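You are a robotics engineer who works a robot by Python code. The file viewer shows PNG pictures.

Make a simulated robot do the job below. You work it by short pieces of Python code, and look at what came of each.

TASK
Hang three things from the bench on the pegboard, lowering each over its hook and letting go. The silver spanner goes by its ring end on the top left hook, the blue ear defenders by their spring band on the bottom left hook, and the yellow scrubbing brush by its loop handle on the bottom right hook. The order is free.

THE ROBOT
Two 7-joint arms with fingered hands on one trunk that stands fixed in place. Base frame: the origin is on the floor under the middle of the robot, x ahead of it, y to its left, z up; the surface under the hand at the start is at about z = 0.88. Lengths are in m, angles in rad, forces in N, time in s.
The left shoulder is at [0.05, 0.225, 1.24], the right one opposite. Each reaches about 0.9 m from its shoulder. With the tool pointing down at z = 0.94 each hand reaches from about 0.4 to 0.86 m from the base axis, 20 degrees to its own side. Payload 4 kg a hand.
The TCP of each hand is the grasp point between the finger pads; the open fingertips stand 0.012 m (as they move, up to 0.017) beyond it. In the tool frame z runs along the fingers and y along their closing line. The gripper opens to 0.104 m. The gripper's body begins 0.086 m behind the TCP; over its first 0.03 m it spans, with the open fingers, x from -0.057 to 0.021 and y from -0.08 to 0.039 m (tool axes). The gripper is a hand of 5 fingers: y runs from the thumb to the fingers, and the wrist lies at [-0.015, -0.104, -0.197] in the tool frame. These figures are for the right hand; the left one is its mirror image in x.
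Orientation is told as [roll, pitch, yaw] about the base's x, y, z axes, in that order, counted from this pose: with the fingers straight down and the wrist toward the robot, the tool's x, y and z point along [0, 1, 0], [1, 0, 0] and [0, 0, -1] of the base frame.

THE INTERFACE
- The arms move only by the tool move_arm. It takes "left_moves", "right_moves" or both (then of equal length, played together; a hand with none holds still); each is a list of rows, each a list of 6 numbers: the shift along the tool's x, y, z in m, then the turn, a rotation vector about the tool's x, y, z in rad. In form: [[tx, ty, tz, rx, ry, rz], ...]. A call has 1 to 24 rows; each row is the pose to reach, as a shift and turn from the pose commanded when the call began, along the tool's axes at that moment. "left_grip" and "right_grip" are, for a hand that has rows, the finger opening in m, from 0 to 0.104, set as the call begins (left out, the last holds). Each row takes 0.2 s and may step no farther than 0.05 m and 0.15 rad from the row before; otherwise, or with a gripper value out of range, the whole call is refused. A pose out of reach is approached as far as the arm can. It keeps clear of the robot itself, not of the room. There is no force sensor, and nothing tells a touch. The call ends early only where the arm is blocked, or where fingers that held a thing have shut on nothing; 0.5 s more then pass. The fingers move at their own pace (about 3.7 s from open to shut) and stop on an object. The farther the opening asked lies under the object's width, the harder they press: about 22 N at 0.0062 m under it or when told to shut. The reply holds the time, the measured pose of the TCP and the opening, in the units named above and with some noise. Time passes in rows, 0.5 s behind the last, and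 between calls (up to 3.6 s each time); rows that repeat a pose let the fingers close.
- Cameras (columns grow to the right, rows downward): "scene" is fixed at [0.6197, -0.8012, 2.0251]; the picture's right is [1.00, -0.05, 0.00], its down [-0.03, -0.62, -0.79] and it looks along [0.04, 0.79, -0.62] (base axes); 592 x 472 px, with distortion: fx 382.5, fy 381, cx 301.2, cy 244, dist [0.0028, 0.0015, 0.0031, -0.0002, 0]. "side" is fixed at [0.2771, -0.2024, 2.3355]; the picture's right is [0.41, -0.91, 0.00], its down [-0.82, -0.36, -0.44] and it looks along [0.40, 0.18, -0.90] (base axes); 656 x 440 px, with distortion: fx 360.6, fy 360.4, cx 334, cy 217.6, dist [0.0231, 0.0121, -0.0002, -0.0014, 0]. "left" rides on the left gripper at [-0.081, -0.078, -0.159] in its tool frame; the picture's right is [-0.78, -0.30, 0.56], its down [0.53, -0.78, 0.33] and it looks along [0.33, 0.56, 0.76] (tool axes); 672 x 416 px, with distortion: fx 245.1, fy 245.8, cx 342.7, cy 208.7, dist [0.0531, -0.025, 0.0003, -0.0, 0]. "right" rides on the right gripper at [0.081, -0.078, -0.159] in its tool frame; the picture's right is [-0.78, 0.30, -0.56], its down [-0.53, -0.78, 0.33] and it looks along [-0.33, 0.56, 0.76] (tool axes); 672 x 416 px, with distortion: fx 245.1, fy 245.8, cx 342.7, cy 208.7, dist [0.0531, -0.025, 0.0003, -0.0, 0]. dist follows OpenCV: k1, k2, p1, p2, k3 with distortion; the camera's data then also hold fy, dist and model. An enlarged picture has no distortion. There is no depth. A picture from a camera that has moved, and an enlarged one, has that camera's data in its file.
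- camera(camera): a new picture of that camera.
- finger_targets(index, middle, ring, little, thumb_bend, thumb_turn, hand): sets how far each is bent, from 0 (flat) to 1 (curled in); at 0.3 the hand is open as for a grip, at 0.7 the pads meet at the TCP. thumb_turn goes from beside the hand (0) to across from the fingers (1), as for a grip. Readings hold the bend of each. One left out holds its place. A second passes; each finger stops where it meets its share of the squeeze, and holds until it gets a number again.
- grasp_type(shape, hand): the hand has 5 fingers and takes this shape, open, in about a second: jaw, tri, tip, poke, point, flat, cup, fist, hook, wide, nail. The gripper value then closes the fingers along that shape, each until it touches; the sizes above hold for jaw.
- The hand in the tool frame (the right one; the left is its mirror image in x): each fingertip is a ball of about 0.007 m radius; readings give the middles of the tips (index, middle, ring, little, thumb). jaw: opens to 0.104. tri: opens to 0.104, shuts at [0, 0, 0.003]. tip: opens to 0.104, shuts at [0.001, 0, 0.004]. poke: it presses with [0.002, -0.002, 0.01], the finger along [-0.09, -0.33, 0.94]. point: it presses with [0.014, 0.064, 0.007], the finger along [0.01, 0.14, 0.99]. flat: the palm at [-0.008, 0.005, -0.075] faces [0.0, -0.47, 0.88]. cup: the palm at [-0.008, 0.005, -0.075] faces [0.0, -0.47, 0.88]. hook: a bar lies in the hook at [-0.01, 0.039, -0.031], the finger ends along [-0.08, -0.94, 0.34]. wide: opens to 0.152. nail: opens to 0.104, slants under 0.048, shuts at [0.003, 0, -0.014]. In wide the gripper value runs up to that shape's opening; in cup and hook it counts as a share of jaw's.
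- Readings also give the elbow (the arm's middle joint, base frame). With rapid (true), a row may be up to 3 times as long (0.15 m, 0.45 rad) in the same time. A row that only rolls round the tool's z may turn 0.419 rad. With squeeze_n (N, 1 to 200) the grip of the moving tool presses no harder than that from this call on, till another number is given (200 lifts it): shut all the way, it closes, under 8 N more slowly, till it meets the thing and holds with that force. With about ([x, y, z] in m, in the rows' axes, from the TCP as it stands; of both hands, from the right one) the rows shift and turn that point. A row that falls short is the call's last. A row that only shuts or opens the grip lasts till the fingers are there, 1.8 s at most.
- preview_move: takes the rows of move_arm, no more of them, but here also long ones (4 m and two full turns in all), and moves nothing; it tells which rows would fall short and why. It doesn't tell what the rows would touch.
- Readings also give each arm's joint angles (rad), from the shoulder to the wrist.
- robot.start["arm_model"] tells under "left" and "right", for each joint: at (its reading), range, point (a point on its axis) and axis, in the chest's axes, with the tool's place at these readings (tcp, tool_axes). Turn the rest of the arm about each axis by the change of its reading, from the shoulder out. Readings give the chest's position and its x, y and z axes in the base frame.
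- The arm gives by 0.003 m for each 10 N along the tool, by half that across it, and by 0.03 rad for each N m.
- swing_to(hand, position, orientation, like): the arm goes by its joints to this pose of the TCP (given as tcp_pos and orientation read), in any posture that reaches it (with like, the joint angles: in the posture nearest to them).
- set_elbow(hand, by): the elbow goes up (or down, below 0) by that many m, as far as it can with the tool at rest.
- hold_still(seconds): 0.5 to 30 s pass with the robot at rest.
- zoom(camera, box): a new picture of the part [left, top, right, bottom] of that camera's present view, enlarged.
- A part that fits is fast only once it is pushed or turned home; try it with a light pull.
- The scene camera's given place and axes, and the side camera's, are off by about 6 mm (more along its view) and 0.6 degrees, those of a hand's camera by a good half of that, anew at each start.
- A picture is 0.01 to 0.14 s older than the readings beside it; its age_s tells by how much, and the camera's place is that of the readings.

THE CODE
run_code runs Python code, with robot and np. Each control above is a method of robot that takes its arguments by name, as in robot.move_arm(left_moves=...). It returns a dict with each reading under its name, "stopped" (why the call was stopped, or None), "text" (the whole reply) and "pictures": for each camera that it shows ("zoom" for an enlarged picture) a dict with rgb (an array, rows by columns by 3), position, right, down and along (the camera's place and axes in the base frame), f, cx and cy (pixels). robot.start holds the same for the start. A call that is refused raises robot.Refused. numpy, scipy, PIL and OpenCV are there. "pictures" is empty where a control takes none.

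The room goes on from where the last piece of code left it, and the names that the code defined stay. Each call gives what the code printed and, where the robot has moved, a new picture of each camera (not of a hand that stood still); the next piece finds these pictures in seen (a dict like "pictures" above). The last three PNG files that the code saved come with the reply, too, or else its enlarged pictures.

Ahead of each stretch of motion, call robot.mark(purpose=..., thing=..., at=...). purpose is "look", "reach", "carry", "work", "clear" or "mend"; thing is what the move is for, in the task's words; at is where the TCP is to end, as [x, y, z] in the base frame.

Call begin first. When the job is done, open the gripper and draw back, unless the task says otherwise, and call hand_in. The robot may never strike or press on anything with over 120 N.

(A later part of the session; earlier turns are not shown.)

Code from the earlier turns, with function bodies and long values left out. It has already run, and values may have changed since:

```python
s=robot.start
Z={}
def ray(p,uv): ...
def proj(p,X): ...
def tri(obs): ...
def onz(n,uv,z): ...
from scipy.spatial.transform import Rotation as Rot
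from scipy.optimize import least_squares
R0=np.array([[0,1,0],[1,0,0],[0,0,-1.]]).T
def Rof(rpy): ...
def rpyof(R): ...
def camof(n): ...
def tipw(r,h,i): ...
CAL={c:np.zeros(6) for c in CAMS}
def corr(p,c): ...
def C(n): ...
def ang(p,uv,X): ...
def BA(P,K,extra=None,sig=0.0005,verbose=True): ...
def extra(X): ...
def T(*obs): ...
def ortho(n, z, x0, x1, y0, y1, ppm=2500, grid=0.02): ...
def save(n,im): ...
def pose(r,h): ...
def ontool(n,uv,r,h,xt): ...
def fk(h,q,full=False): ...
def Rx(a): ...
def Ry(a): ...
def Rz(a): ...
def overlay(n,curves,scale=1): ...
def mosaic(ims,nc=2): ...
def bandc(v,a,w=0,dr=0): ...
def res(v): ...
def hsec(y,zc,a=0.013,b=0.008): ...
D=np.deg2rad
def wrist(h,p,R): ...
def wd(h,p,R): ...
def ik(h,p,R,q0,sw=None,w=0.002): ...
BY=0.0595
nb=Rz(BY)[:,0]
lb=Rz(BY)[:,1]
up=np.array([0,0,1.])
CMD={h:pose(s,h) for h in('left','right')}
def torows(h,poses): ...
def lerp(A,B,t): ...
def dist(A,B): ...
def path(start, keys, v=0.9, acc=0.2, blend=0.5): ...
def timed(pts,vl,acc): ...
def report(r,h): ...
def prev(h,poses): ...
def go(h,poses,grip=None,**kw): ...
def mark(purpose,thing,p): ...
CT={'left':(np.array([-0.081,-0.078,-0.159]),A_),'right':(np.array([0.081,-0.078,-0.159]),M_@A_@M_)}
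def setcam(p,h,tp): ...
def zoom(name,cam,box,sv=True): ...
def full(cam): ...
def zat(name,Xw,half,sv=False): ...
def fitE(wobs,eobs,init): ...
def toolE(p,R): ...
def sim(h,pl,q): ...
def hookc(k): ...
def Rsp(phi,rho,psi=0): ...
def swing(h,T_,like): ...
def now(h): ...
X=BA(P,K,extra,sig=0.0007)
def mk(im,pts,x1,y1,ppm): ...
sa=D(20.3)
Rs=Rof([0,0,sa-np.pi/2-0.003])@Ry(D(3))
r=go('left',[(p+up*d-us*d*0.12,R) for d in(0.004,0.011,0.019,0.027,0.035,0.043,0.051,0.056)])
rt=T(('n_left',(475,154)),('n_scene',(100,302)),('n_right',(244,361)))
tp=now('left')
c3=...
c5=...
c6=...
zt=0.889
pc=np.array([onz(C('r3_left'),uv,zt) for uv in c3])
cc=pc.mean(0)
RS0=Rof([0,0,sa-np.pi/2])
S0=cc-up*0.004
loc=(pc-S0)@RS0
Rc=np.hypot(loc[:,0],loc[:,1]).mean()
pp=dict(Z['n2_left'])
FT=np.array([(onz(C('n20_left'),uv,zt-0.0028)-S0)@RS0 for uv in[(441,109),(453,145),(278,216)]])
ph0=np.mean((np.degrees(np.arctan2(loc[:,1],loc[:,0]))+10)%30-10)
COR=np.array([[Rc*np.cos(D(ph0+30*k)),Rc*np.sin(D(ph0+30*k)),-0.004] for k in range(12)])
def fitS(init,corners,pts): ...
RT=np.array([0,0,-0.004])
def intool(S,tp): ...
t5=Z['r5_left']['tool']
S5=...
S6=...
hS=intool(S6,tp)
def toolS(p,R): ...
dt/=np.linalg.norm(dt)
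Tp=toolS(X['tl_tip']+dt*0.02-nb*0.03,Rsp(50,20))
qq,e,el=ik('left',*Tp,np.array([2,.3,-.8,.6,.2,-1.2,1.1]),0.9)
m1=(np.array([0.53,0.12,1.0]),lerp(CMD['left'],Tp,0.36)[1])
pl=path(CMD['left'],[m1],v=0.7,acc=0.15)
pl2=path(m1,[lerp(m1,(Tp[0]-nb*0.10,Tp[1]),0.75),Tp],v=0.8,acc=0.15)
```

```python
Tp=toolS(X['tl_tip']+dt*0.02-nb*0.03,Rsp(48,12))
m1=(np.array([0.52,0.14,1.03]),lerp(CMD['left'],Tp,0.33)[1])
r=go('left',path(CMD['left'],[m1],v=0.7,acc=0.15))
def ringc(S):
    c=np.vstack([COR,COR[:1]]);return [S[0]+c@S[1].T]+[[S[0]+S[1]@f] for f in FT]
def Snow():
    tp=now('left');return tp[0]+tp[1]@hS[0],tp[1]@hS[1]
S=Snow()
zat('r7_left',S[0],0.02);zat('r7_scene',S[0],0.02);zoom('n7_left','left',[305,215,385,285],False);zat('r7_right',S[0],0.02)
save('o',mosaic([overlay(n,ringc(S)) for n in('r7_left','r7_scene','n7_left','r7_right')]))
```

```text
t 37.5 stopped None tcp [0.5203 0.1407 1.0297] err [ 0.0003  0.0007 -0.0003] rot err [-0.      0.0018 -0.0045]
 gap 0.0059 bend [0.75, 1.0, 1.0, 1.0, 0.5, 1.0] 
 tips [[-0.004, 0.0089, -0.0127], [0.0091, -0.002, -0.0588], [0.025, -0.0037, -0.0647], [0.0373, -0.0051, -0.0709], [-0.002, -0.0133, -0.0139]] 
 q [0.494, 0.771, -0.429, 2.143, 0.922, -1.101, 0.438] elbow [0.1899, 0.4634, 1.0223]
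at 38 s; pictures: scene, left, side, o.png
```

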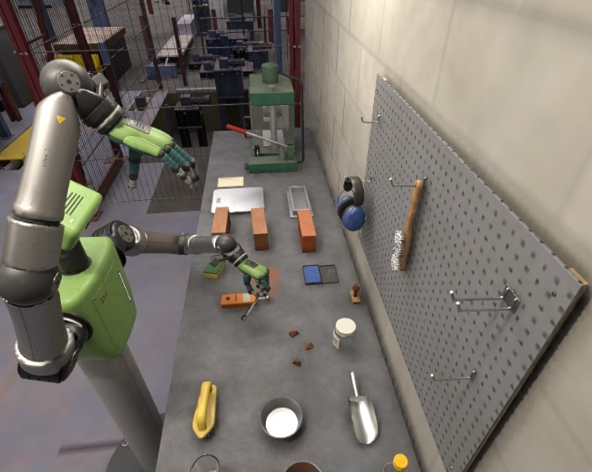

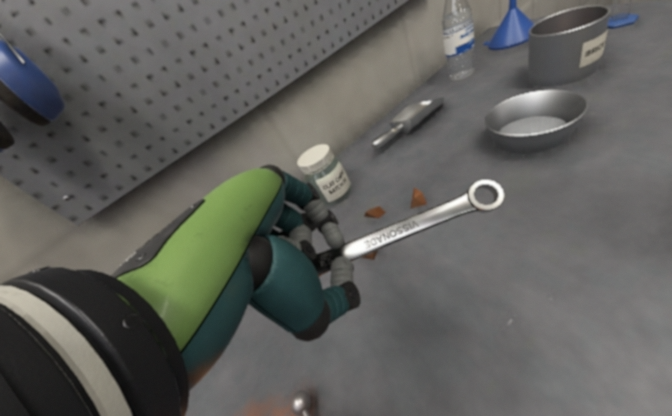

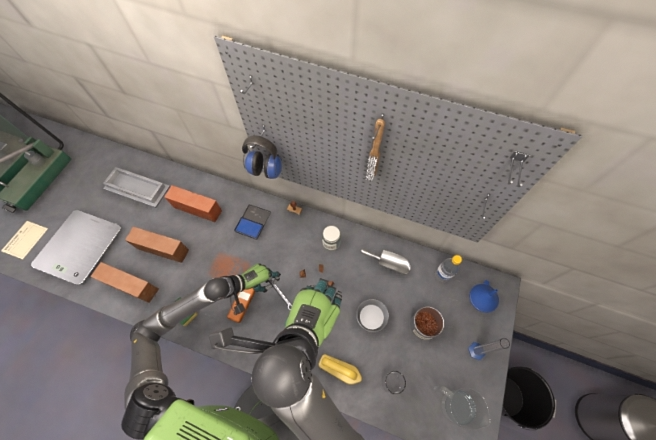

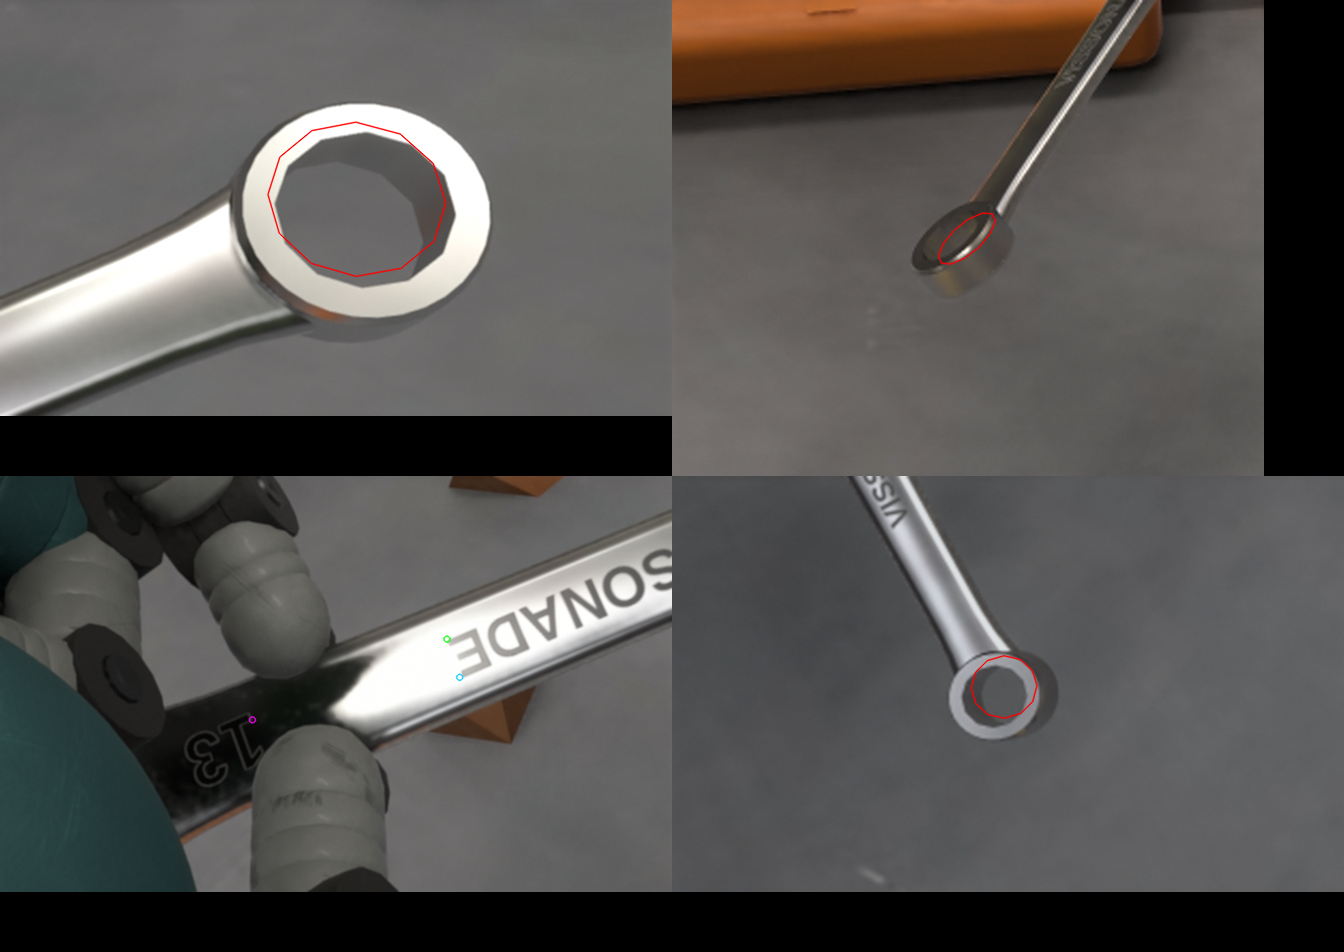

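```python
Tp=toolS(X['tl_tip']+dt*0.022-nb*0.012,Rsp(47,12));print(wd('left',*Tp))
pl=path(CMD['left'],[lerp(CMD['left'],(Tp[0]-nb*0.11+up*0.03,Tp[1]),0.85),Tp],v=[0.78,0.55],acc=0.13)
print(len(pl));prev('left',pl)
for p,R in pl[-7:]: print('ring',p+R@hS[0]-X['tl_tip'],wd('left',p,R))
r=go('left',pl)
S=Snow();c=(S[0]+X['tl_tip'])/2
zat('r8_left',c,0.03);zat('r8_scene',c,0.04);zoom('n8_left','left',[305,215,385,285],False);zat('r8_side',c,0.04)
save('o',mosaic([overlay(n,ringc(S)+[hookc('tl')]) for n in('r8_left','r8_scene','n8_left','r8_side')]))
```

```text
0.6529517773639443
24
24 rows: every row is in reach
left fingertips at the last pose, as now bent (base frame): [[0.751, 0.348, 1.551], [0.705, 0.351, 1.564], [0.69, 0.352, 1.555], [0.679, 0.354, 1.548], [0.743, 0.326, 1.552]]
ring [-0.1151 -0.048  -0.0255] 0.5511707960998251
ring [-0.0919 -0.0336 -0.0088] 0.5790162928396436
ring [-0.0673 -0.0224  0.0013] 0.6045880417686028
ring [-0.0474 -0.0132  0.0093] 0.6255851800821164
ring [-0.0333 -0.0067  0.015 ] 0.6407242197958799
ring [-0.0249 -0.0028  0.0184] 0.6498226434765534
ring [-0.0221 -0.0015  0.0195] 0.6529517773639443
t 42.8 stopped None tcp [0.7573 0.3353 1.5402] err [ 0.0001 -0.0007 -0.0014] rot err [ 0.0031 -0.0016 -0.0022]
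 gap 0.0072 bend [0.75, 1.0, 1.0, 1.0, 0.5, 1.0] 
 tips [[-0.0035, 0.0089, -0.0128], [0.0098, -0.002, -0.059], [0.025, -0.0037, -0.0647], [0.0373, -0.0051, -0.0709], [-0.0029, -0.0144, -0.0149]] 
 q [1.932, 0.272, -0.487, 0.707, 0.176, -1.531, 1.597] elbow [0.3626, 0.3081, 1.3768]
at 43 s; pictures: scene, left, side, o.png
```

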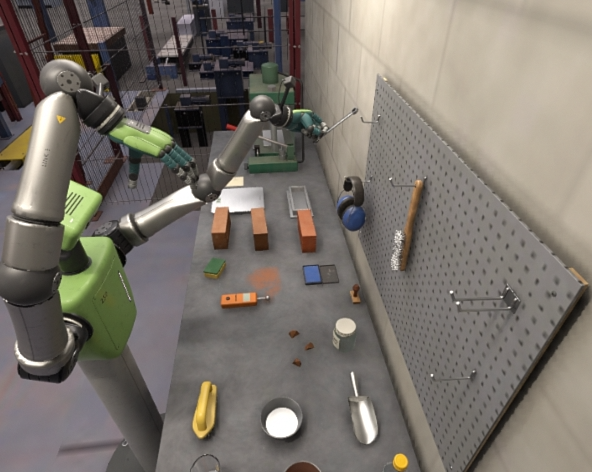

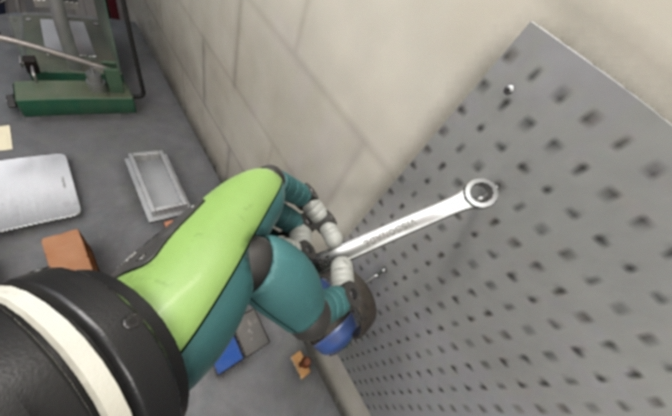

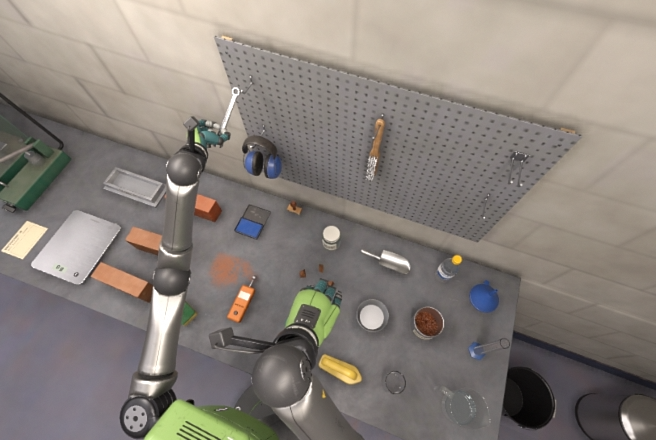

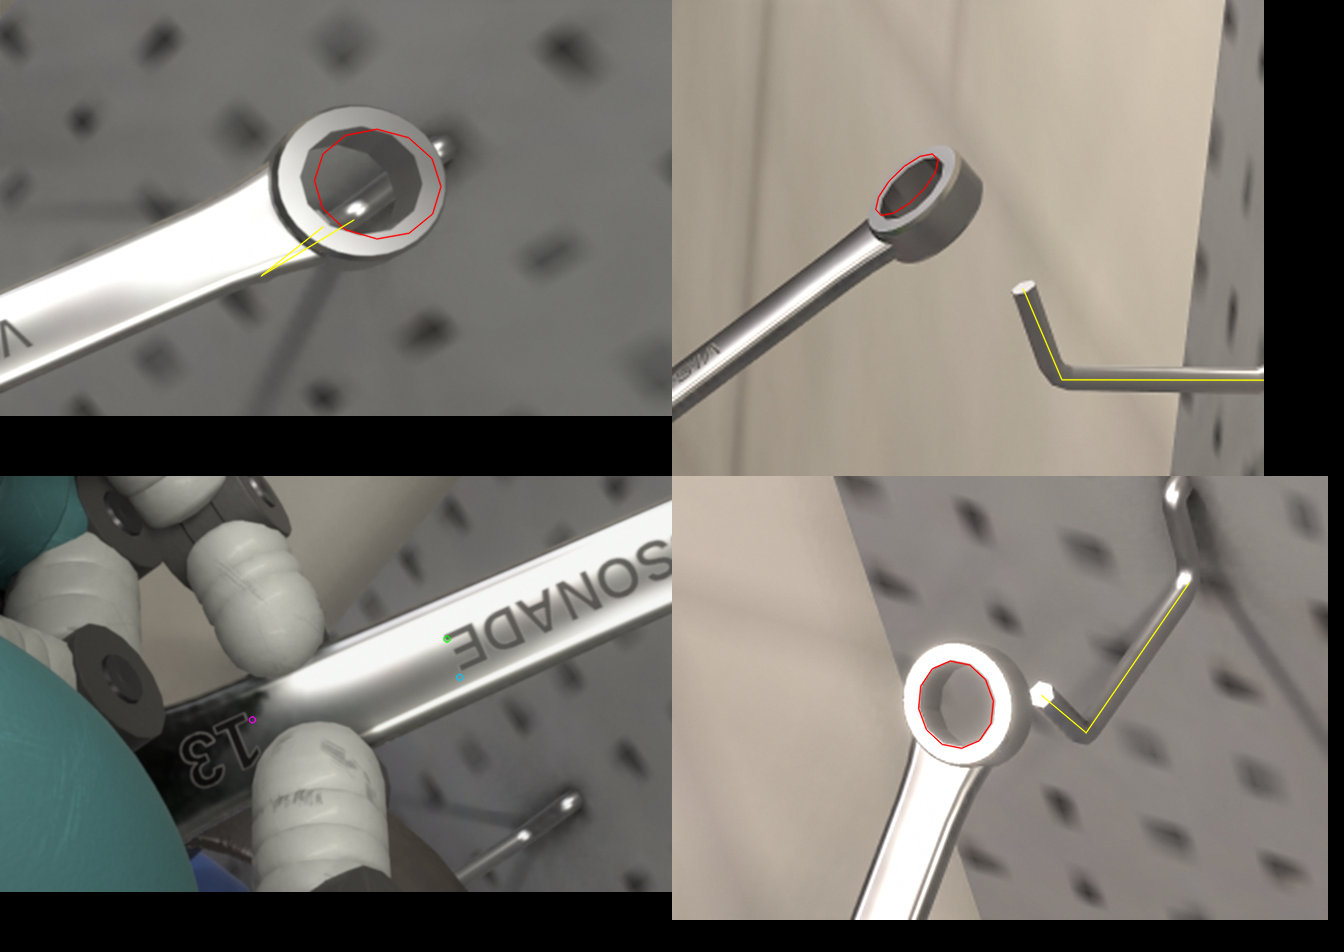

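```python
tipm=T(('r8_scene',(351.5,287.5)),('r8_side',(370,218)));ringm=T(('r8_scene',(239,190)),('r8_side',(285.5,229)));print(tipm,ringm,X['tl_tip'])
c8=[(360,127),(391,135),(414,155),(422,181),(413,208),(391,228),(361,234),(330,225),(309,205),(301,178),(309,151),(331,133)]
S8=fitS((S[0]+S[1][:,0]*0.001,S[1]),{'r8_left':c8},[(FT[i],'n8_left',uv,.5) for i,uv in enumerate([(444,159),(458,195),(243,238)])]+[(RT,'r8_scene',(239,190),.3),(RT,'r8_side',(285.5,229),.3)]);intool(S8,now('left'))
print('fit top',S8[0]+S8[1]@RT)
off=tipm[0]-X['tl_tip'];HK=hookc('tl')+off
ringmid=ringm[0]-S8[1]@RT
tp=now('left');hS=intool((ringmid,S8[1]),tp)
def segd(Pn,a,b):
    t=np.clip((Pn-a)@(b-a)/((b-a)@(b-a)),0,1);return np.linalg.norm(Pn-a-t[:,None]*(b-a),axis=1)
tt=np.linspace(0,2*np.pi,48,endpoint=False)
BORE=np.array([[rr*np.cos(t),rr*np.sin(t),z] for t in tt for z in(-.004,-.002,0,.002,.004) for rr in(0.007,0.0088,0.0105)])
def rclear(p,R):
    Q=p+BORE@R.T;return min(segd(Q,HK[0],HK[1]).min(),segd(Q,HK[1],HK[2]).min())-0.0023
caps=[((0.048,0.025,-0.088),(0.045,-0.035,-0.12),0.012),((0.048,0.025,-0.088),(0.045,0.008,-0.047),0.01),((0.045,0.008,-0.047),(0.04,-0.015,-0.055),0.009),((0.015,-0.06,-0.138),(0.015,-0.104,-0.197),0.042),((0.028,0.03,-0.08),(0.027,0.01,-0.04),0.01)]
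OB=np.array([X['bl_tip']+up*0.002]+[X['bl_bend']+nb*d+lb*0.058*np.sin(a)+up*(0.058*np.cos(a)-0.048) for d in(0.012,0.03,0.05) for a in np.linspace(-1,1,15)])
def hclear(p,R): return min(segd(OB,p+R@np.array(a),p+R@np.array(b)).min()-c for a,b,c in caps)
e1=(HK[2]-HK[1])/np.linalg.norm(HK[2]-HK[1])
for phi in(5,8,10,12,15): print(phi,np.array([hclear(*toolS(HK[1]+e1*0.016-up*0.004,Rsp(phi,rho))) for rho in(0,4,8,12)]))
WP=[(HK[0]+dt*0.010,50,12),(HK[0],50,12),(HK[0]-dt*0.009,49,12),(HK[1]+dt*0.006+nb*0.0003,42,11),(HK[1]+up*0.001+nb*0.0006,31,10),(HK[1]+e1*0.006+up*0.0003,19,8),(HK[1]+e1*0.013,11,6),(HK[1]+e1*0.017-up*0.003,9,5)]
for p,phi,rho in WP:
    R=Rsp(phi,rho);print(p,phi,'ring clear',round(rclear(p,R),4),'hand',round(hclear(*toolS(p,R)),4),'wd',round(wd('left',*toolS(p,R)),4))
```

```text
(array([0.85  , 0.3207, 1.6024]), array([0., 0.])) (array([0.8261, 0.319 , 1.6223]), array([0., 0.])) [0.8499 0.3208 1.6022]
res [ 0.3 -0.6 -0.4 -0.2 -0.7  0.4  0.   1.8  1.2  1.6  0.9  0.4  0.2  0.   0.7 -0.1 -0.5 -1.1 -0.5 -1.3 -0.5 -0.5 -0.7 -0.8 -1.  -0.8 -1.3  0.3  1.5
  1.   1.4  0.7 -0.4 -0.9]
ring in tool [-0.1051 -0.0008  0.0224] zyx deg [ -0.379   18.659  -18.6245] L 0.1078003275820531 shaft at pinch [-0.003  -0.0015 -0.0121]
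fit top [0.8273 0.3202 1.6214]
ring in tool [-0.1054 -0.0024  0.0213] zyx deg [ -0.379   18.659  -18.6245] L 0.10804982056860485 shaft at pinch [-0.003  -0.0031 -0.0133]
5 [0.0128 0.0175 0.0214 0.026 ]
8 [0.0131 0.0145 0.0211 0.0296]
10 [0.0127 0.0144 0.0211 0.0304]
12 [0.0132 0.0159 0.0223 0.0313]
15 [0.0155 0.0201 0.026  0.0343]
[0.8454 0.3203 1.6113] 50 ring clear 0.0052 hand 0.1489 wd 0.6645
[0.85   0.3207 1.6024] 50 ring clear 0.0037 hand 0.1394 wd 0.6629
[0.8541 0.321  1.5944] 49 ring clear 0.0036 hand 0.1287 wd 0.6587
[0.8571 0.3212 1.5892] 42 ring clear 0.0026 hand 0.1056 wd 0.6397
[0.8601 0.3214 1.5849] 31 ring clear 0.0026 hand 0.0727 wd 0.6214
[0.8655 0.3217 1.5839] 19 ring clear 0.003 hand 0.0412 wd 0.6212
[0.8725 0.3221 1.5833] 11 ring clear 0.004 hand 0.0213 wd 0.634
[0.8765 0.3224 1.5801] 9 ring clear 0.0012 hand 0.0167 wd 0.6396
at 43 s; pictures: none, as the robot has not moved
```

```python
def spath(keys,v,acc=0.05,blend=0.5):
    Sc=(CMD['left'][0]+CMD['left'][1]@hS[0],CMD['left'][1]@hS[1])
    return [toolS(*s_) for s_ in path(Sc,keys,v=v,acc=acc,blend=blend)]
bias=np.array([0,0.0003,0.0007])
pl=spath([(HK[0]+dt*0.016+bias,Rsp(50,12)),(HK[0]+dt*0.003+bias,Rsp(50,12))],[0.2,0.08],acc=0.06);print(len(pl))
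r=go('left',pl)
def look(tag):
    S=Snow();c=S[0]
    zat(tag+'_left',c,0.025);zat(tag+'_scene',c,0.04);zoom(tag+'n_left','left',[305,215,385,285],False);zat(tag+'_side',c,0.04)
    save('o',mosaic([overlay(n,ringc(S)+[HK]) for n in(tag+'_left',tag+'_scene',tag+'n_left',tag+'_side')]))
    print('ring-tip',S[0]-HK[0],'clear',rclear(*S))
look('t1')
```

```text
7
t 44.4 stopped None tcp [0.7771 0.3386 1.5284] err [0.0008 0.0012 0.0005] rot err [-0.0029 -0.0015  0.0024]
 gap 0.0068 bend [0.75, 1.0, 1.0, 1.0, 0.5, 1.0] 
 tips [[-0.0035, 0.0089, -0.0128], [0.0098, -0.002, -0.059], [0.025, -0.0037, -0.0647], [0.0373, -0.0051, -0.0709], [-0.0032, -0.0142, -0.0138]] 
 q [1.958, 0.248, -0.468, 0.571, 0.195, -1.449, 1.571] elbow [0.3587, 0.3038, 1.3838]
ring-tip [-0.0008  0.0014  0.0038] clear 0.002107834304751194
at 44 s; pictures: scene, left, side, o.png
```

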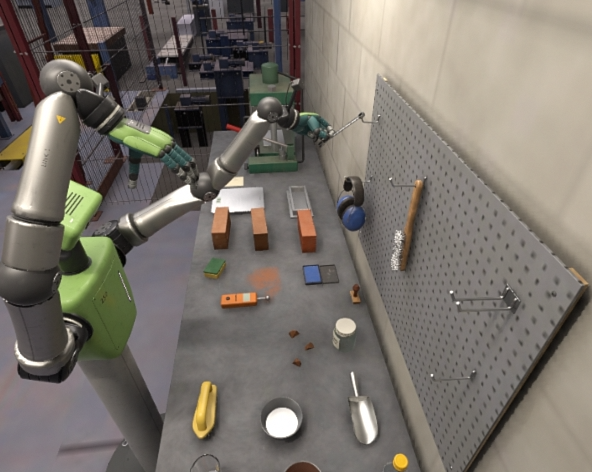

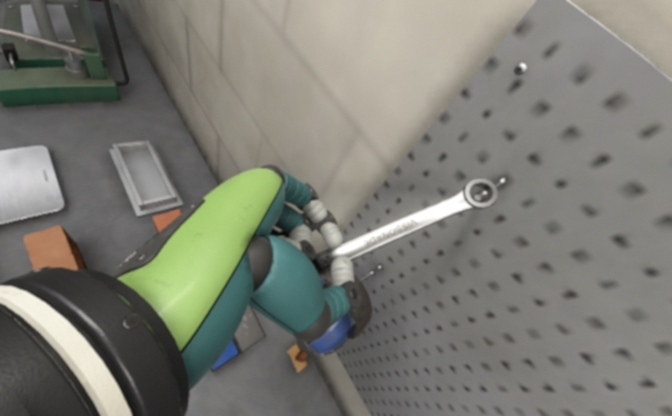

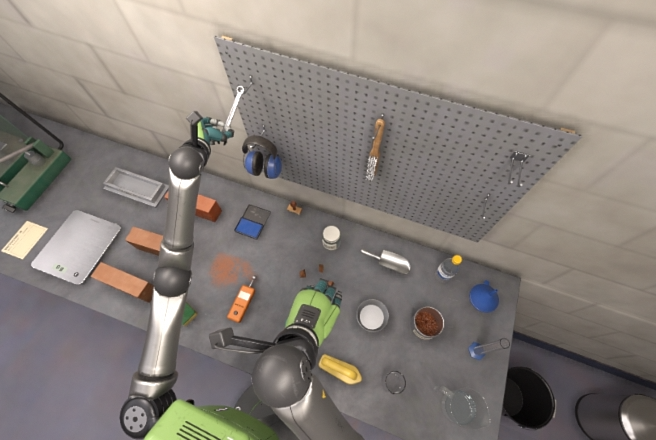

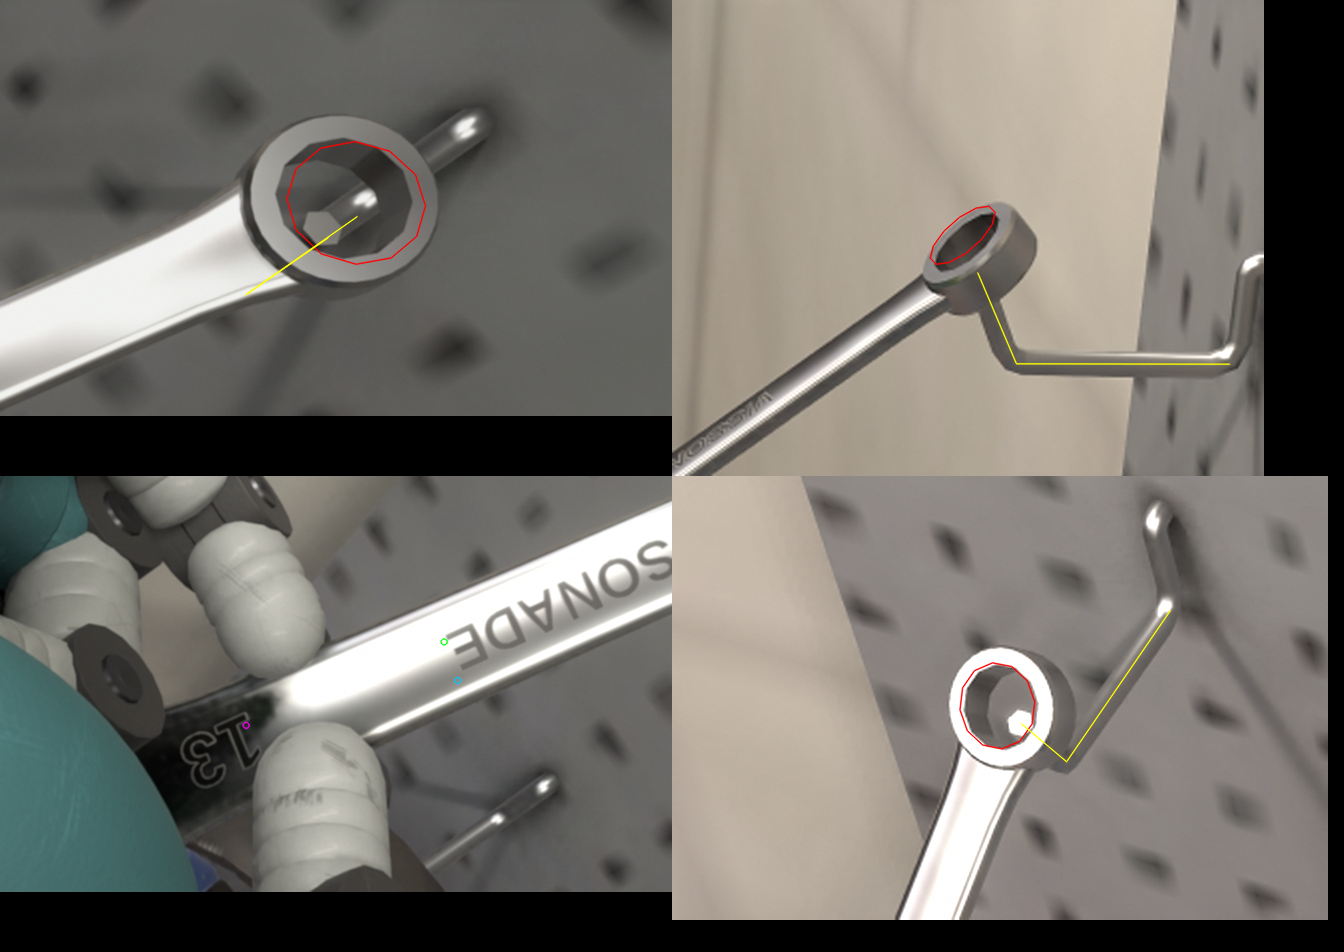

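```python
bias=np.array([-0.0002,-0.0002,0.0002])
keys=[(p+bias,Rsp(phi,rho)) for p,phi,rho in WP[2:]]
pl=spath(keys,[0.09,0.3,0.45,0.45,0.35,0.08],acc=0.08);print(len(pl))
for p,R in pl:
    S=(p+R@hS[0],R@hS[1]);print(S[0],round(rclear(*S),4),round(hclear(p,R),3))
prev('left',pl)
r=go('left',pl)
look('t2')
zat('w_scene',np.array([0.83,0.32,1.49]),0.13,True)
```

```text
19
[0.8494 0.3208 1.6041] 0.0034 0.141
[0.8513 0.3208 1.6002] 0.0035 0.136
[0.8533 0.3208 1.5959] 0.0035 0.129
[0.8547 0.3208 1.5932] 0.0033 0.122
[0.8558 0.3209 1.5913] 0.003 0.114
[0.8568 0.321  1.5896] 0.0026 0.105
[0.8579 0.3211 1.588 ] 0.0025 0.095
[0.8589 0.3211 1.5866] 0.0027 0.083
[0.8602 0.3212 1.5855] 0.0029 0.073
[0.8617 0.3213 1.5849] 0.0029 0.062
[0.8633 0.3214 1.5845] 0.0027 0.053
[0.8652 0.3215 1.5842] 0.0026 0.044
[0.8673 0.3216 1.584 ] 0.0031 0.035
[0.8695 0.3218 1.5837] 0.0034 0.028
[0.8715 0.3219 1.5833] 0.0039 0.023
[0.8732 0.322  1.5826] 0.0034 0.02
[0.8745 0.3221 1.5817] 0.0027 0.018
[0.8757 0.3222 1.5808] 0.0018 0.017
[0.8763 0.3222 1.5803] 0.0014 0.017
19 rows: every row is in reach
left fingertips at the last pose, as now bent (base frame): [[0.861, 0.343, 1.475], [0.817, 0.344, 1.455], [0.814, 0.344, 1.439], [0.809, 0.344, 1.426], [0.855, 0.32, 1.474]]
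t 48.7 stopped None tcp [0.8729 0.3291 1.4728] err [ 0.0001 -0.0008 -0.0003] rot err [ 0.0002 -0.0024  0.0044]
 gap 0.0068 bend [0.75, 1.0, 1.0, 1.0, 0.5, 1.0] 
 tips [[-0.0035, 0.0089, -0.0128], [0.0098, -0.002, -0.059], [0.025, -0.0037, -0.0647], [0.0373, -0.0051, -0.0709], [-0.0026, -0.0132, -0.0144]] 
 q [1.506, 0.272, -0.44, 0.82, -0.286, -0.7, 2.292] elbow [0.3928, 0.3088, 1.2356]
ring-tip [ 0.0262  0.0009 -0.0223] clear 0.0010821860964049706
at 49 s; pictures: scene, left, side, o.png, w_scene.png
```

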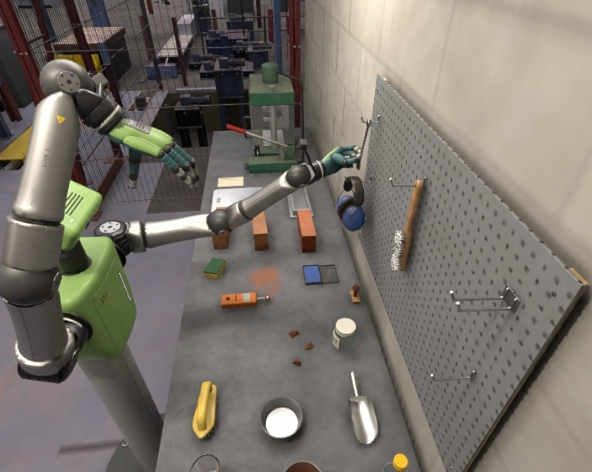

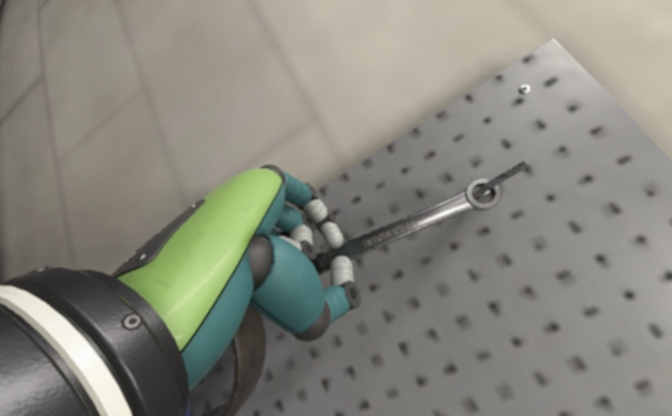

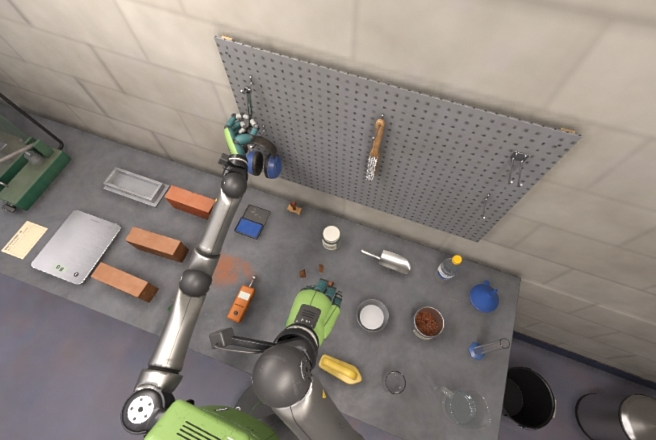

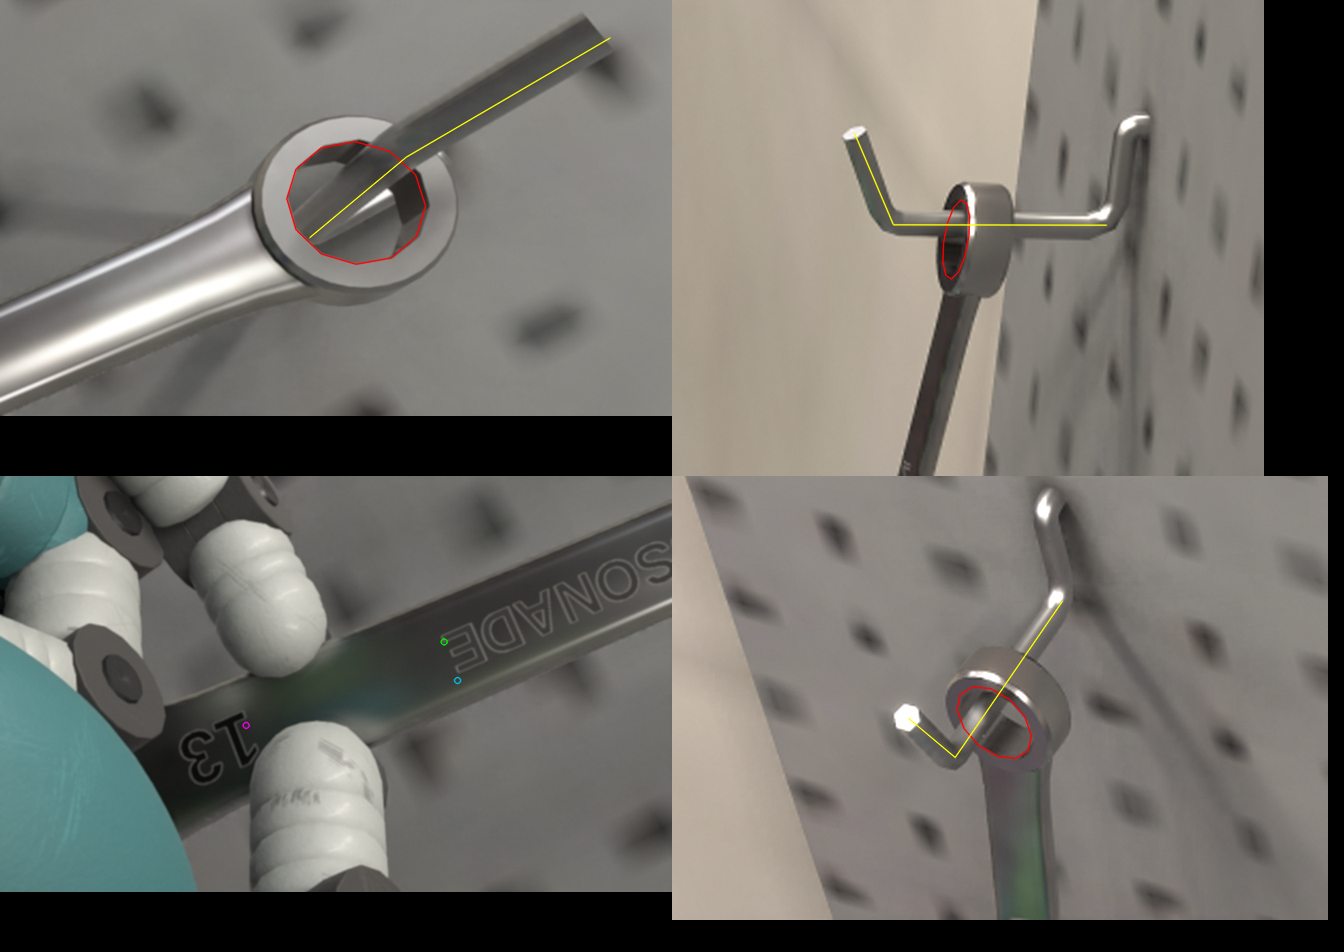

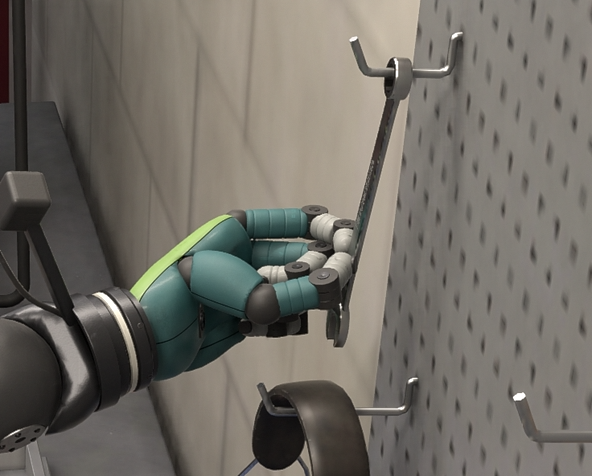

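```python
p,R=CMD['left'];b1=(p-nb*0.07+up*0.015,R);b2=(p-nb*0.20+up*0.0,R)
mark('clear','silver spanner',b2[0])
r=go('left',[CMD['left']],grip=0.032)
pl=path(CMD['left'],[b1,b2],v=[0.45,0.65],acc=0.15);print([round(hclear(*t),3) for t in pl])
r=go('left',pl)
zat('w_scene',np.array([0.86,0.32,1.43]),0.19,True)
```

```text
t 50.4 stopped None tcp [0.8733 0.3299 1.4734] err [0.0005 0.     0.0003] rot err [ 0.0002 -0.0024  0.0044]
 gap 0.032 bend [0.7, 0.93, 0.95, 0.97, 0.5, 1.0] 
 tips [[-0.0024, 0.0227, -0.0141], [0.0095, -0.0035, -0.0477], [0.0251, -0.0063, -0.0553], [0.0362, -0.0084, -0.0633], [-0.0022, -0.0244, -0.0151]] 
 q [1.506, 0.274, -0.44, 0.819, -0.284, -0.698, 2.292] elbow [0.3928, 0.3088, 1.2356]
[np.float64(0.016), np.float64(0.019), np.float64(0.029), np.float64(0.042), np.float64(0.062), np.float64(0.086), np.float64(0.114), np.float64(0.138), np.float64(0.155), np.float64(0.165), np.float64(0.168)]
t 53.1 stopped None tcp [0.6729 0.3184 1.4736] err [-0.0003  0.0004  0.0005] rot err [ 0.0002 -0.0024  0.0044]
 gap 0.032 bend [0.7, 0.93, 0.95, 0.97, 0.5, 1.0] 
 tips [[-0.0024, 0.0227, -0.0141], [0.0095, -0.0035, -0.0477], [0.0251, -0.0063, -0.0553], [0.0364, -0.0083, -0.0622], [-0.0022, -0.0244, -0.0151]] 
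 q [1.187, 0.532, -0.349, 1.812, -0.079, -1.311, 2.164] elbow [0.3405, 0.3945, 1.1442]
at 53 s; pictures: scene, left, side, w_scene.png
```

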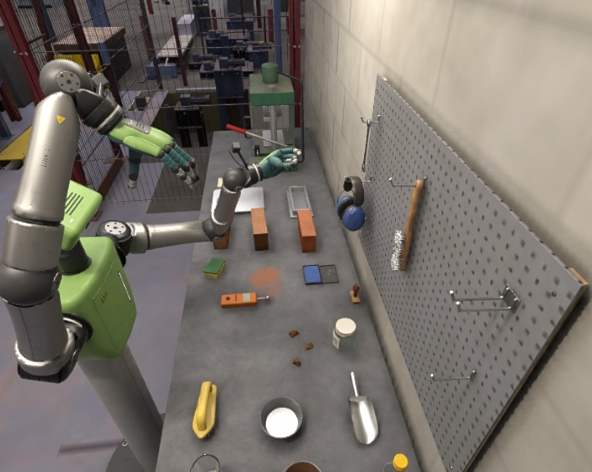

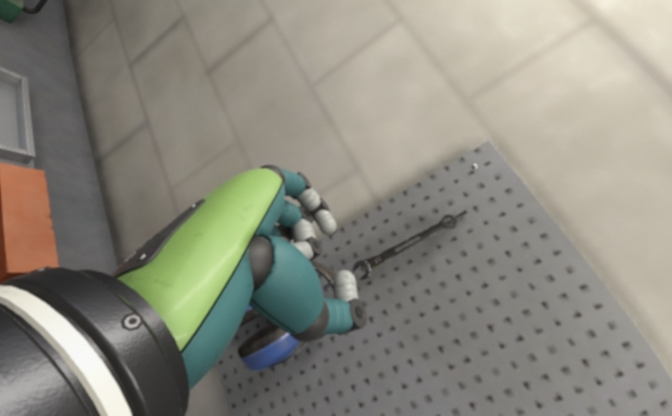

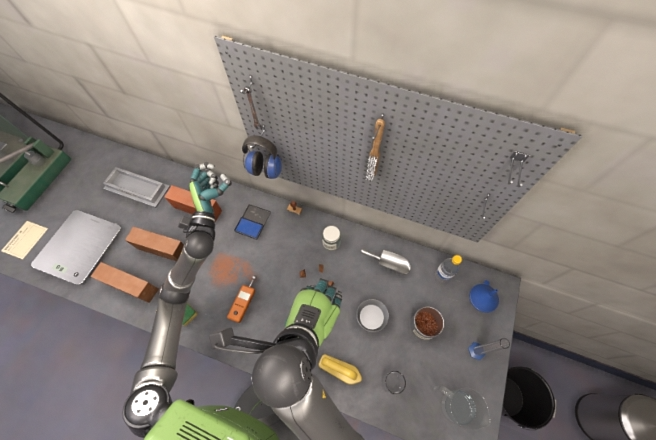

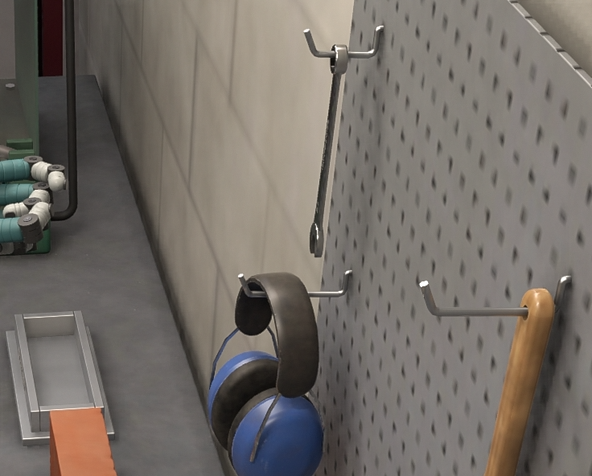

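```python
zat('b1_scene',np.array([0.358,-0.2,0.93]),0.09);zat('b1_side',np.array([0.358,-0.2,0.93]),0.075)
# brush frame: origin at the handle's middle, y toward the blunt end, z up
B0=np.array([0.3572,-0.193,0.955]);RB0=Rz(-0.012)
def bsec(y,a=0.013,b=0.008):
    t=np.linspace(0,2*np.pi,40);return np.stack([a*np.cos(t),0*t+y,b*np.sin(t)],1)
save('o',mosaic([overlay(n,[B0+bsec(y)@RB0.T for y in(0.04,0,-0.035)]) for n in('b1_scene','b1_side','br_right')]+[ortho('b1_side',0.913,0.30,0.42,-0.31,-0.09,3000)]))
sc=corr(s['pictures']['scene'],CAL['scene']);print('bench edge',onz(sc,(163,420),0.88),onz(sc,(185,300),0.88))
def RBh(tau): return Rot.from_rotvec(nb*D(90-tau)).as_matrix()@Rz(BY)
for gam in(55,60,65,70,75,80,90):
    gR=Ry(-D(gam))@R0;o=[]
    for tau in(0,15,25):
        R=RBh(tau);p=X['br_bend']+nb*0.02-R@np.array([0,0.045,-0.014]);o+=[wd('right',p,R@gR),wd('right',p+up*0.025,R@gR)]
    print(gam,'pick',round(wd('right',B0,RB0@gR),3),np.array(o))
gR=Ry(-D(70))@R0;Rb=RB0@gR
qs=np.array(r['right_joint angles'])
for nm,p in(('via',np.array([0.50,-0.21,1.10])),('pre',B0+[-0.045,0,0.012]),('grasp',B0)):
    for sw in(0.3,0.6,0.9): print(nm,sw,*ik('right',p,Rb,np.array([-.5,.4,0,2.2,1.5,-.5,.5]),sw))
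R=RBh(20);p=X['br_bend']+nb*0.02-R@np.array([0,0.045,-0.014])
for sw in(0.3,0.6,0.9): print('hang',sw,*ik('right',p,R@gR,np.array([1.4,.4,0,.6,1.5,-.5,.5]),sw))
```

```text
bench edge [ 0.2274 -0.2053  0.88  ] [0.2012 0.2848 0.88  ]
55 pick 0.272 [0.6801 0.6836 0.6877 0.6916 0.6924 0.6967]
60 pick 0.29 [0.6708 0.6744 0.6778 0.6815 0.6823 0.6863]
65 pick 0.309 [0.6636 0.6671 0.6697 0.6734 0.674  0.6778]
70 pick 0.328 [0.6584 0.662  0.6638 0.6673 0.6679 0.6714]
75 pick 0.347 [0.6554 0.6591 0.66   0.6633 0.6639 0.6671]
80 pick 0.367 [0.6547 0.6583 0.6585 0.6616 0.6621 0.665 ]
90 pick 0.405 [0.66   0.6636 0.6622 0.665  0.6653 0.6677]
via 0.3 [-0.1829  0.2656 -0.1385  2.3963 -0.6513 -0.4313  0.7758] 2.2766083152905614e-05 [ 0.0079 -0.3142  0.9036]
via 0.6 [-0.1202  0.5313 -0.2913  2.3963 -0.9084 -0.6363  1.1772] 1.995804142052479e-05 [ 0.0325 -0.3974  0.9352]
via 0.9 [ 0.0117  0.7822 -0.5006  2.3963 -0.9953 -0.8706  1.4194] 1.6715522832390227e-05 [ 0.0705 -0.4649  0.9852]
pre 0.3 [-0.9356  0.2363 -0.1966  2.3257  0.553   0.5904 -0.5902] 5.315937864796652e-06 [-0.213  -0.3032  1.0218]
pre 0.6 [-0.8572  0.4932 -0.3607  2.3257  0.9137  0.781  -0.9207] 7.585876635953621e-06 [-0.1734 -0.3845  1.0219]
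pre 0.9 [-0.7091  0.7318 -0.5825  2.3257  1.1334  1.0223 -1.1072] 8.760830177709103e-06 [-0.1117 -0.4507  1.0259]
grasp 0.3 [-0.7747  0.2323 -0.1999  2.2568  0.6644  0.5158 -0.6708] 5.907609853337711e-06 [-0.1749 -0.3017  0.9823]
grasp 0.6 [-0.6957  0.4848 -0.3716  2.2568  1.0362  0.7264 -0.9854] 8.335516029311423e-06 [-0.1364 -0.3817  0.9878]
grasp 0.9 [-0.5469  0.718  -0.6004  2.2568  1.2512  0.9795 -1.1377] 9.2310097852826e-06 [-0.0769 -0.4468  0.9999]
hang 0.3 [ 1.4266  0.385  -0.2055  0.5436  0.3625 -0.2921  1.1587] 2.132582165025027e-05 [ 0.3753 -0.3527  1.2125]
hang 0.6 [ 1.4563  0.4579 -0.5072  0.5436  0.3791 -0.2619  1.4408] 2.9438197276914587e-05 [ 0.3681 -0.3711  1.221 ]
hang 0.9 [ 1.5107  0.5192 -0.8221  0.5436  0.3605 -0.2317  1.7569] 4.023735088228445e-05 [ 0.3614 -0.386   1.2349]
at 53 s; pictures: o.png
```

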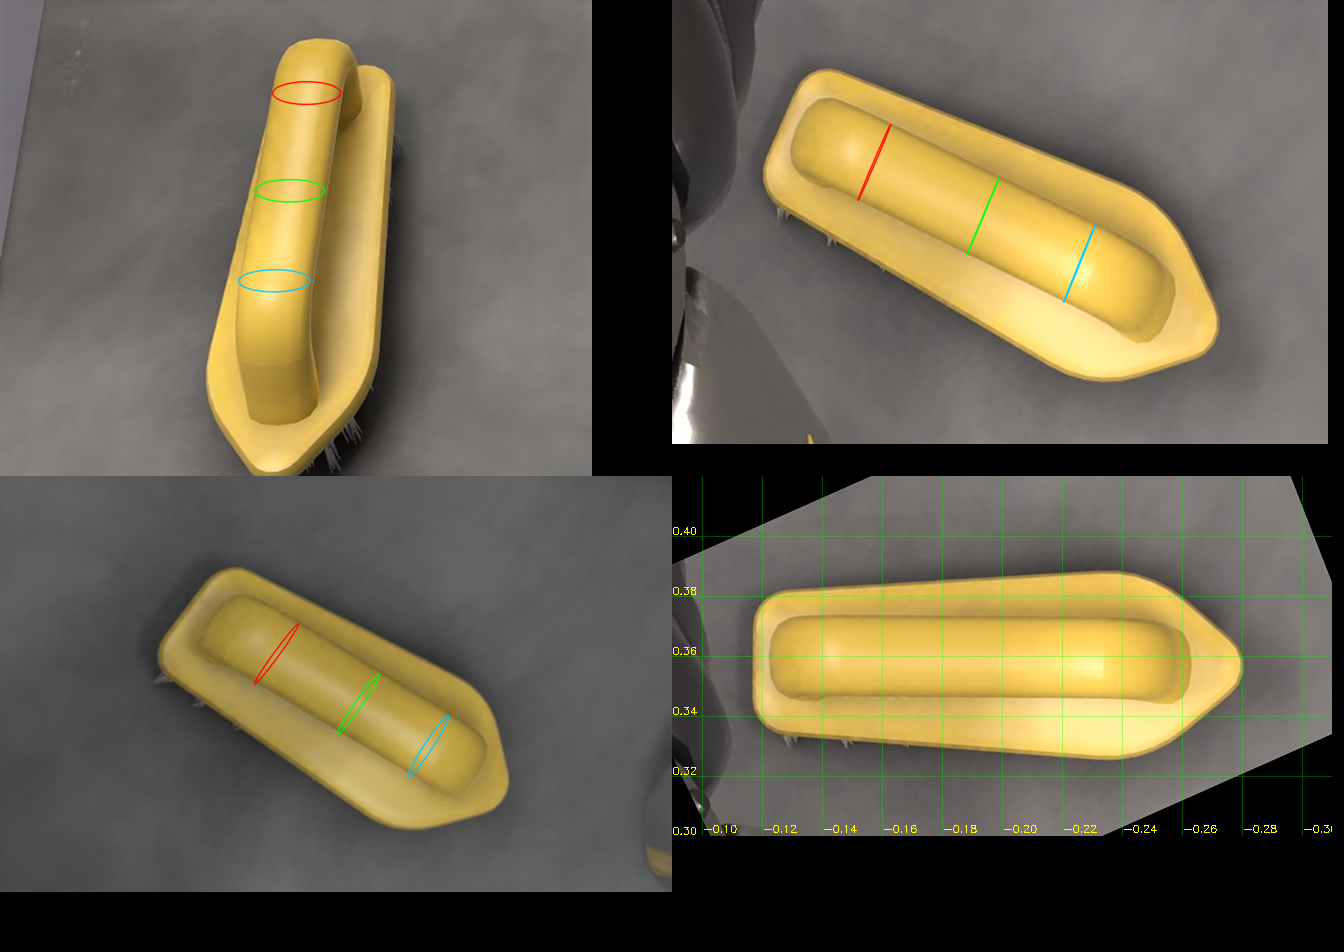

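```python
B0=np.array([0.3572,-0.193,0.957])
gR=Ry(-D(74))@R0;Rb=RB0@gR
via=(np.array([0.49,-0.21,1.10]),Rb)
qv,e,el=ik('right',*via,np.array([0,.7,-.4,2.4,-1,-.8,1.3]),0.8);print(qv,e)
for t in np.linspace(0,1,13):
    p,R,pts,_=fk('right',qs*(1-t)+qv*t,True);print(p,pts[3],pts[5],round(segd(p[None],CMD['right'][0],via[0])[0],3))
preB=(B0+np.array([-0.055,0,0.008]),Rb)
plB=path(via,[(B0+np.array([-0.04,-0.004,0.07]),Rb),preB],v=[0.45,0.3],acc=0.12,blend=0.5);print(len(plB));sim('right',plB,qv)
prev('right',[via]+plB)
```

```text
[-0.0942  0.6998 -0.4256  2.384  -1.1634 -0.7689  1.4863] 1.9058896350784575e-06
[ 0.3752 -0.108   1.6362] [ 0.1735 -0.2933  1.5609] [ 0.2733 -0.135   1.8335] 0.0
[ 0.4825 -0.1118  1.5673] [ 0.2428 -0.3062  1.5213] [ 0.3747 -0.123   1.7629] 0.091
[ 0.5702 -0.1148  1.4892] [ 0.3002 -0.3191  1.4669] [ 0.4514 -0.1153  1.6787] 0.162
[ 0.6379 -0.1166  1.4088] [ 0.3425 -0.332   1.401 ] [ 0.5039 -0.1122  1.5878] 0.213
[ 0.6856 -0.1182  1.3314] [ 0.3675 -0.345   1.3278] [ 0.5341 -0.114   1.4958] 0.246
[ 0.714  -0.1216  1.2612] [ 0.3742 -0.3579  1.2518] [ 0.5442 -0.1203  1.4067] 0.261
[ 0.7241 -0.129   1.2013] [ 0.3627 -0.3707  1.1776] [ 0.537  -0.1307  1.3237] 0.26
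[ 0.717  -0.1416  1.1533] [ 0.3342 -0.3834  1.1095] [ 0.5149 -0.1442  1.249 ] 0.242
[ 0.694  -0.159   1.1182] [ 0.2911 -0.396   1.0514] [ 0.4804 -0.1599  1.1846] 0.211
[ 0.6569 -0.1786  1.0961] [ 0.2363 -0.4084  1.0065] [ 0.4361 -0.1767  1.1319] 0.17
[ 0.6081 -0.1964  1.0867] [ 0.1739 -0.4206  0.9767] [ 0.3846 -0.1934  1.0921] 0.12
[ 0.5512 -0.208   1.0888] [ 0.1078 -0.4325  0.9634] [ 0.3287 -0.2089  1.066 ] 0.062
[ 0.49 -0.21  1.1 ] [ 0.0424 -0.4441  0.9665] [ 0.2715 -0.2224  1.0539] 0.0
16
[ 0.4873 -0.2098  1.0989] [-0.1   0.7  -0.43  2.39 -1.17 -0.77  1.49] 0.0 0.288
[ 0.4795 -0.2092  1.0955] [-0.14  0.7  -0.43  2.4  -1.21 -0.77  1.51] 0.0 0.284
[ 0.4663 -0.2082  1.09  ] [-0.19  0.71 -0.43  2.42 -1.26 -0.78  1.54] 0.0 0.278
[ 0.448  -0.2068  1.0822] [-0.26  0.72 -0.43  2.44 -1.35 -0.8   1.59] 0.0 0.272
[ 0.4278 -0.2053  1.0737] [-0.33  0.73 -0.45  2.46 -1.44 -0.82  1.65] 0.0 0.265
[ 0.4076 -0.2038  1.0652] [-0.4   0.75 -0.47  2.47 -1.54 -0.85  1.71] 0.0 0.261
[ 0.3877 -0.2023  1.0565] [-0.47  0.77 -0.49  2.48 -1.63 -0.89  1.76] 0.0 0.259
[ 0.369  -0.2008  1.0475] [-0.53  0.78 -0.52  2.48 -1.72 -0.94  1.82] 0.0 0.259
[ 0.3517 -0.1994  1.038 ] [-0.58  0.8  -0.55  2.47 -1.81 -0.98  1.87] 0.0 0.262
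[ 0.336  -0.198   1.0277] [-0.62  0.81 -0.58  2.45 -1.88 -1.03  1.91] 0.0 0.267
[ 0.3226 -0.1967  1.0164] [-0.65  0.81 -0.61  2.43 -1.94 -1.07  1.95] 0.0 0.275
[ 0.3127 -0.1955  1.0036] [-0.66  0.81 -0.63  2.39 -1.99 -1.1   1.98] 0.0 0.286
[ 0.3081 -0.1946  0.9895] [-0.66  0.8  -0.65  2.35 -2.03 -1.12  2.02] 0.0 0.3
[ 0.3049 -0.1937  0.9761] [-0.66  0.79 -0.67  2.31 -2.05 -1.14  2.05] 0.0 0.313
[ 0.3029 -0.1932  0.9678] [-0.65  0.79 -0.68  2.28 -2.07 -1.15  2.07] 0.0 0.321
[ 0.3022 -0.193   0.965 ] [-0.65  0.78 -0.68  2.27 -2.07 -1.16  2.07] 0.0 0.323
17 rows: right hand would fall short: row 1, 2, 3, 4, 5, 6, 7, 8, 9, 10, 11, 12, 13, 14, 15, 16, 17 (row 1: joint 4 at its end (1 is at the shoulder); short by 0.24 m and 0.559 rad; another posture of the arm reaches the last pose)
right fingertips at the last pose, as now bent (base frame): [[0.321, -0.187, 1.02], [0.322, -0.204, 1.021], [0.318, -0.221, 1.022], [0.299, -0.236, 1.025], [0.288, -0.193, 0.908]]
at 53 s; pictures: scene, side
```

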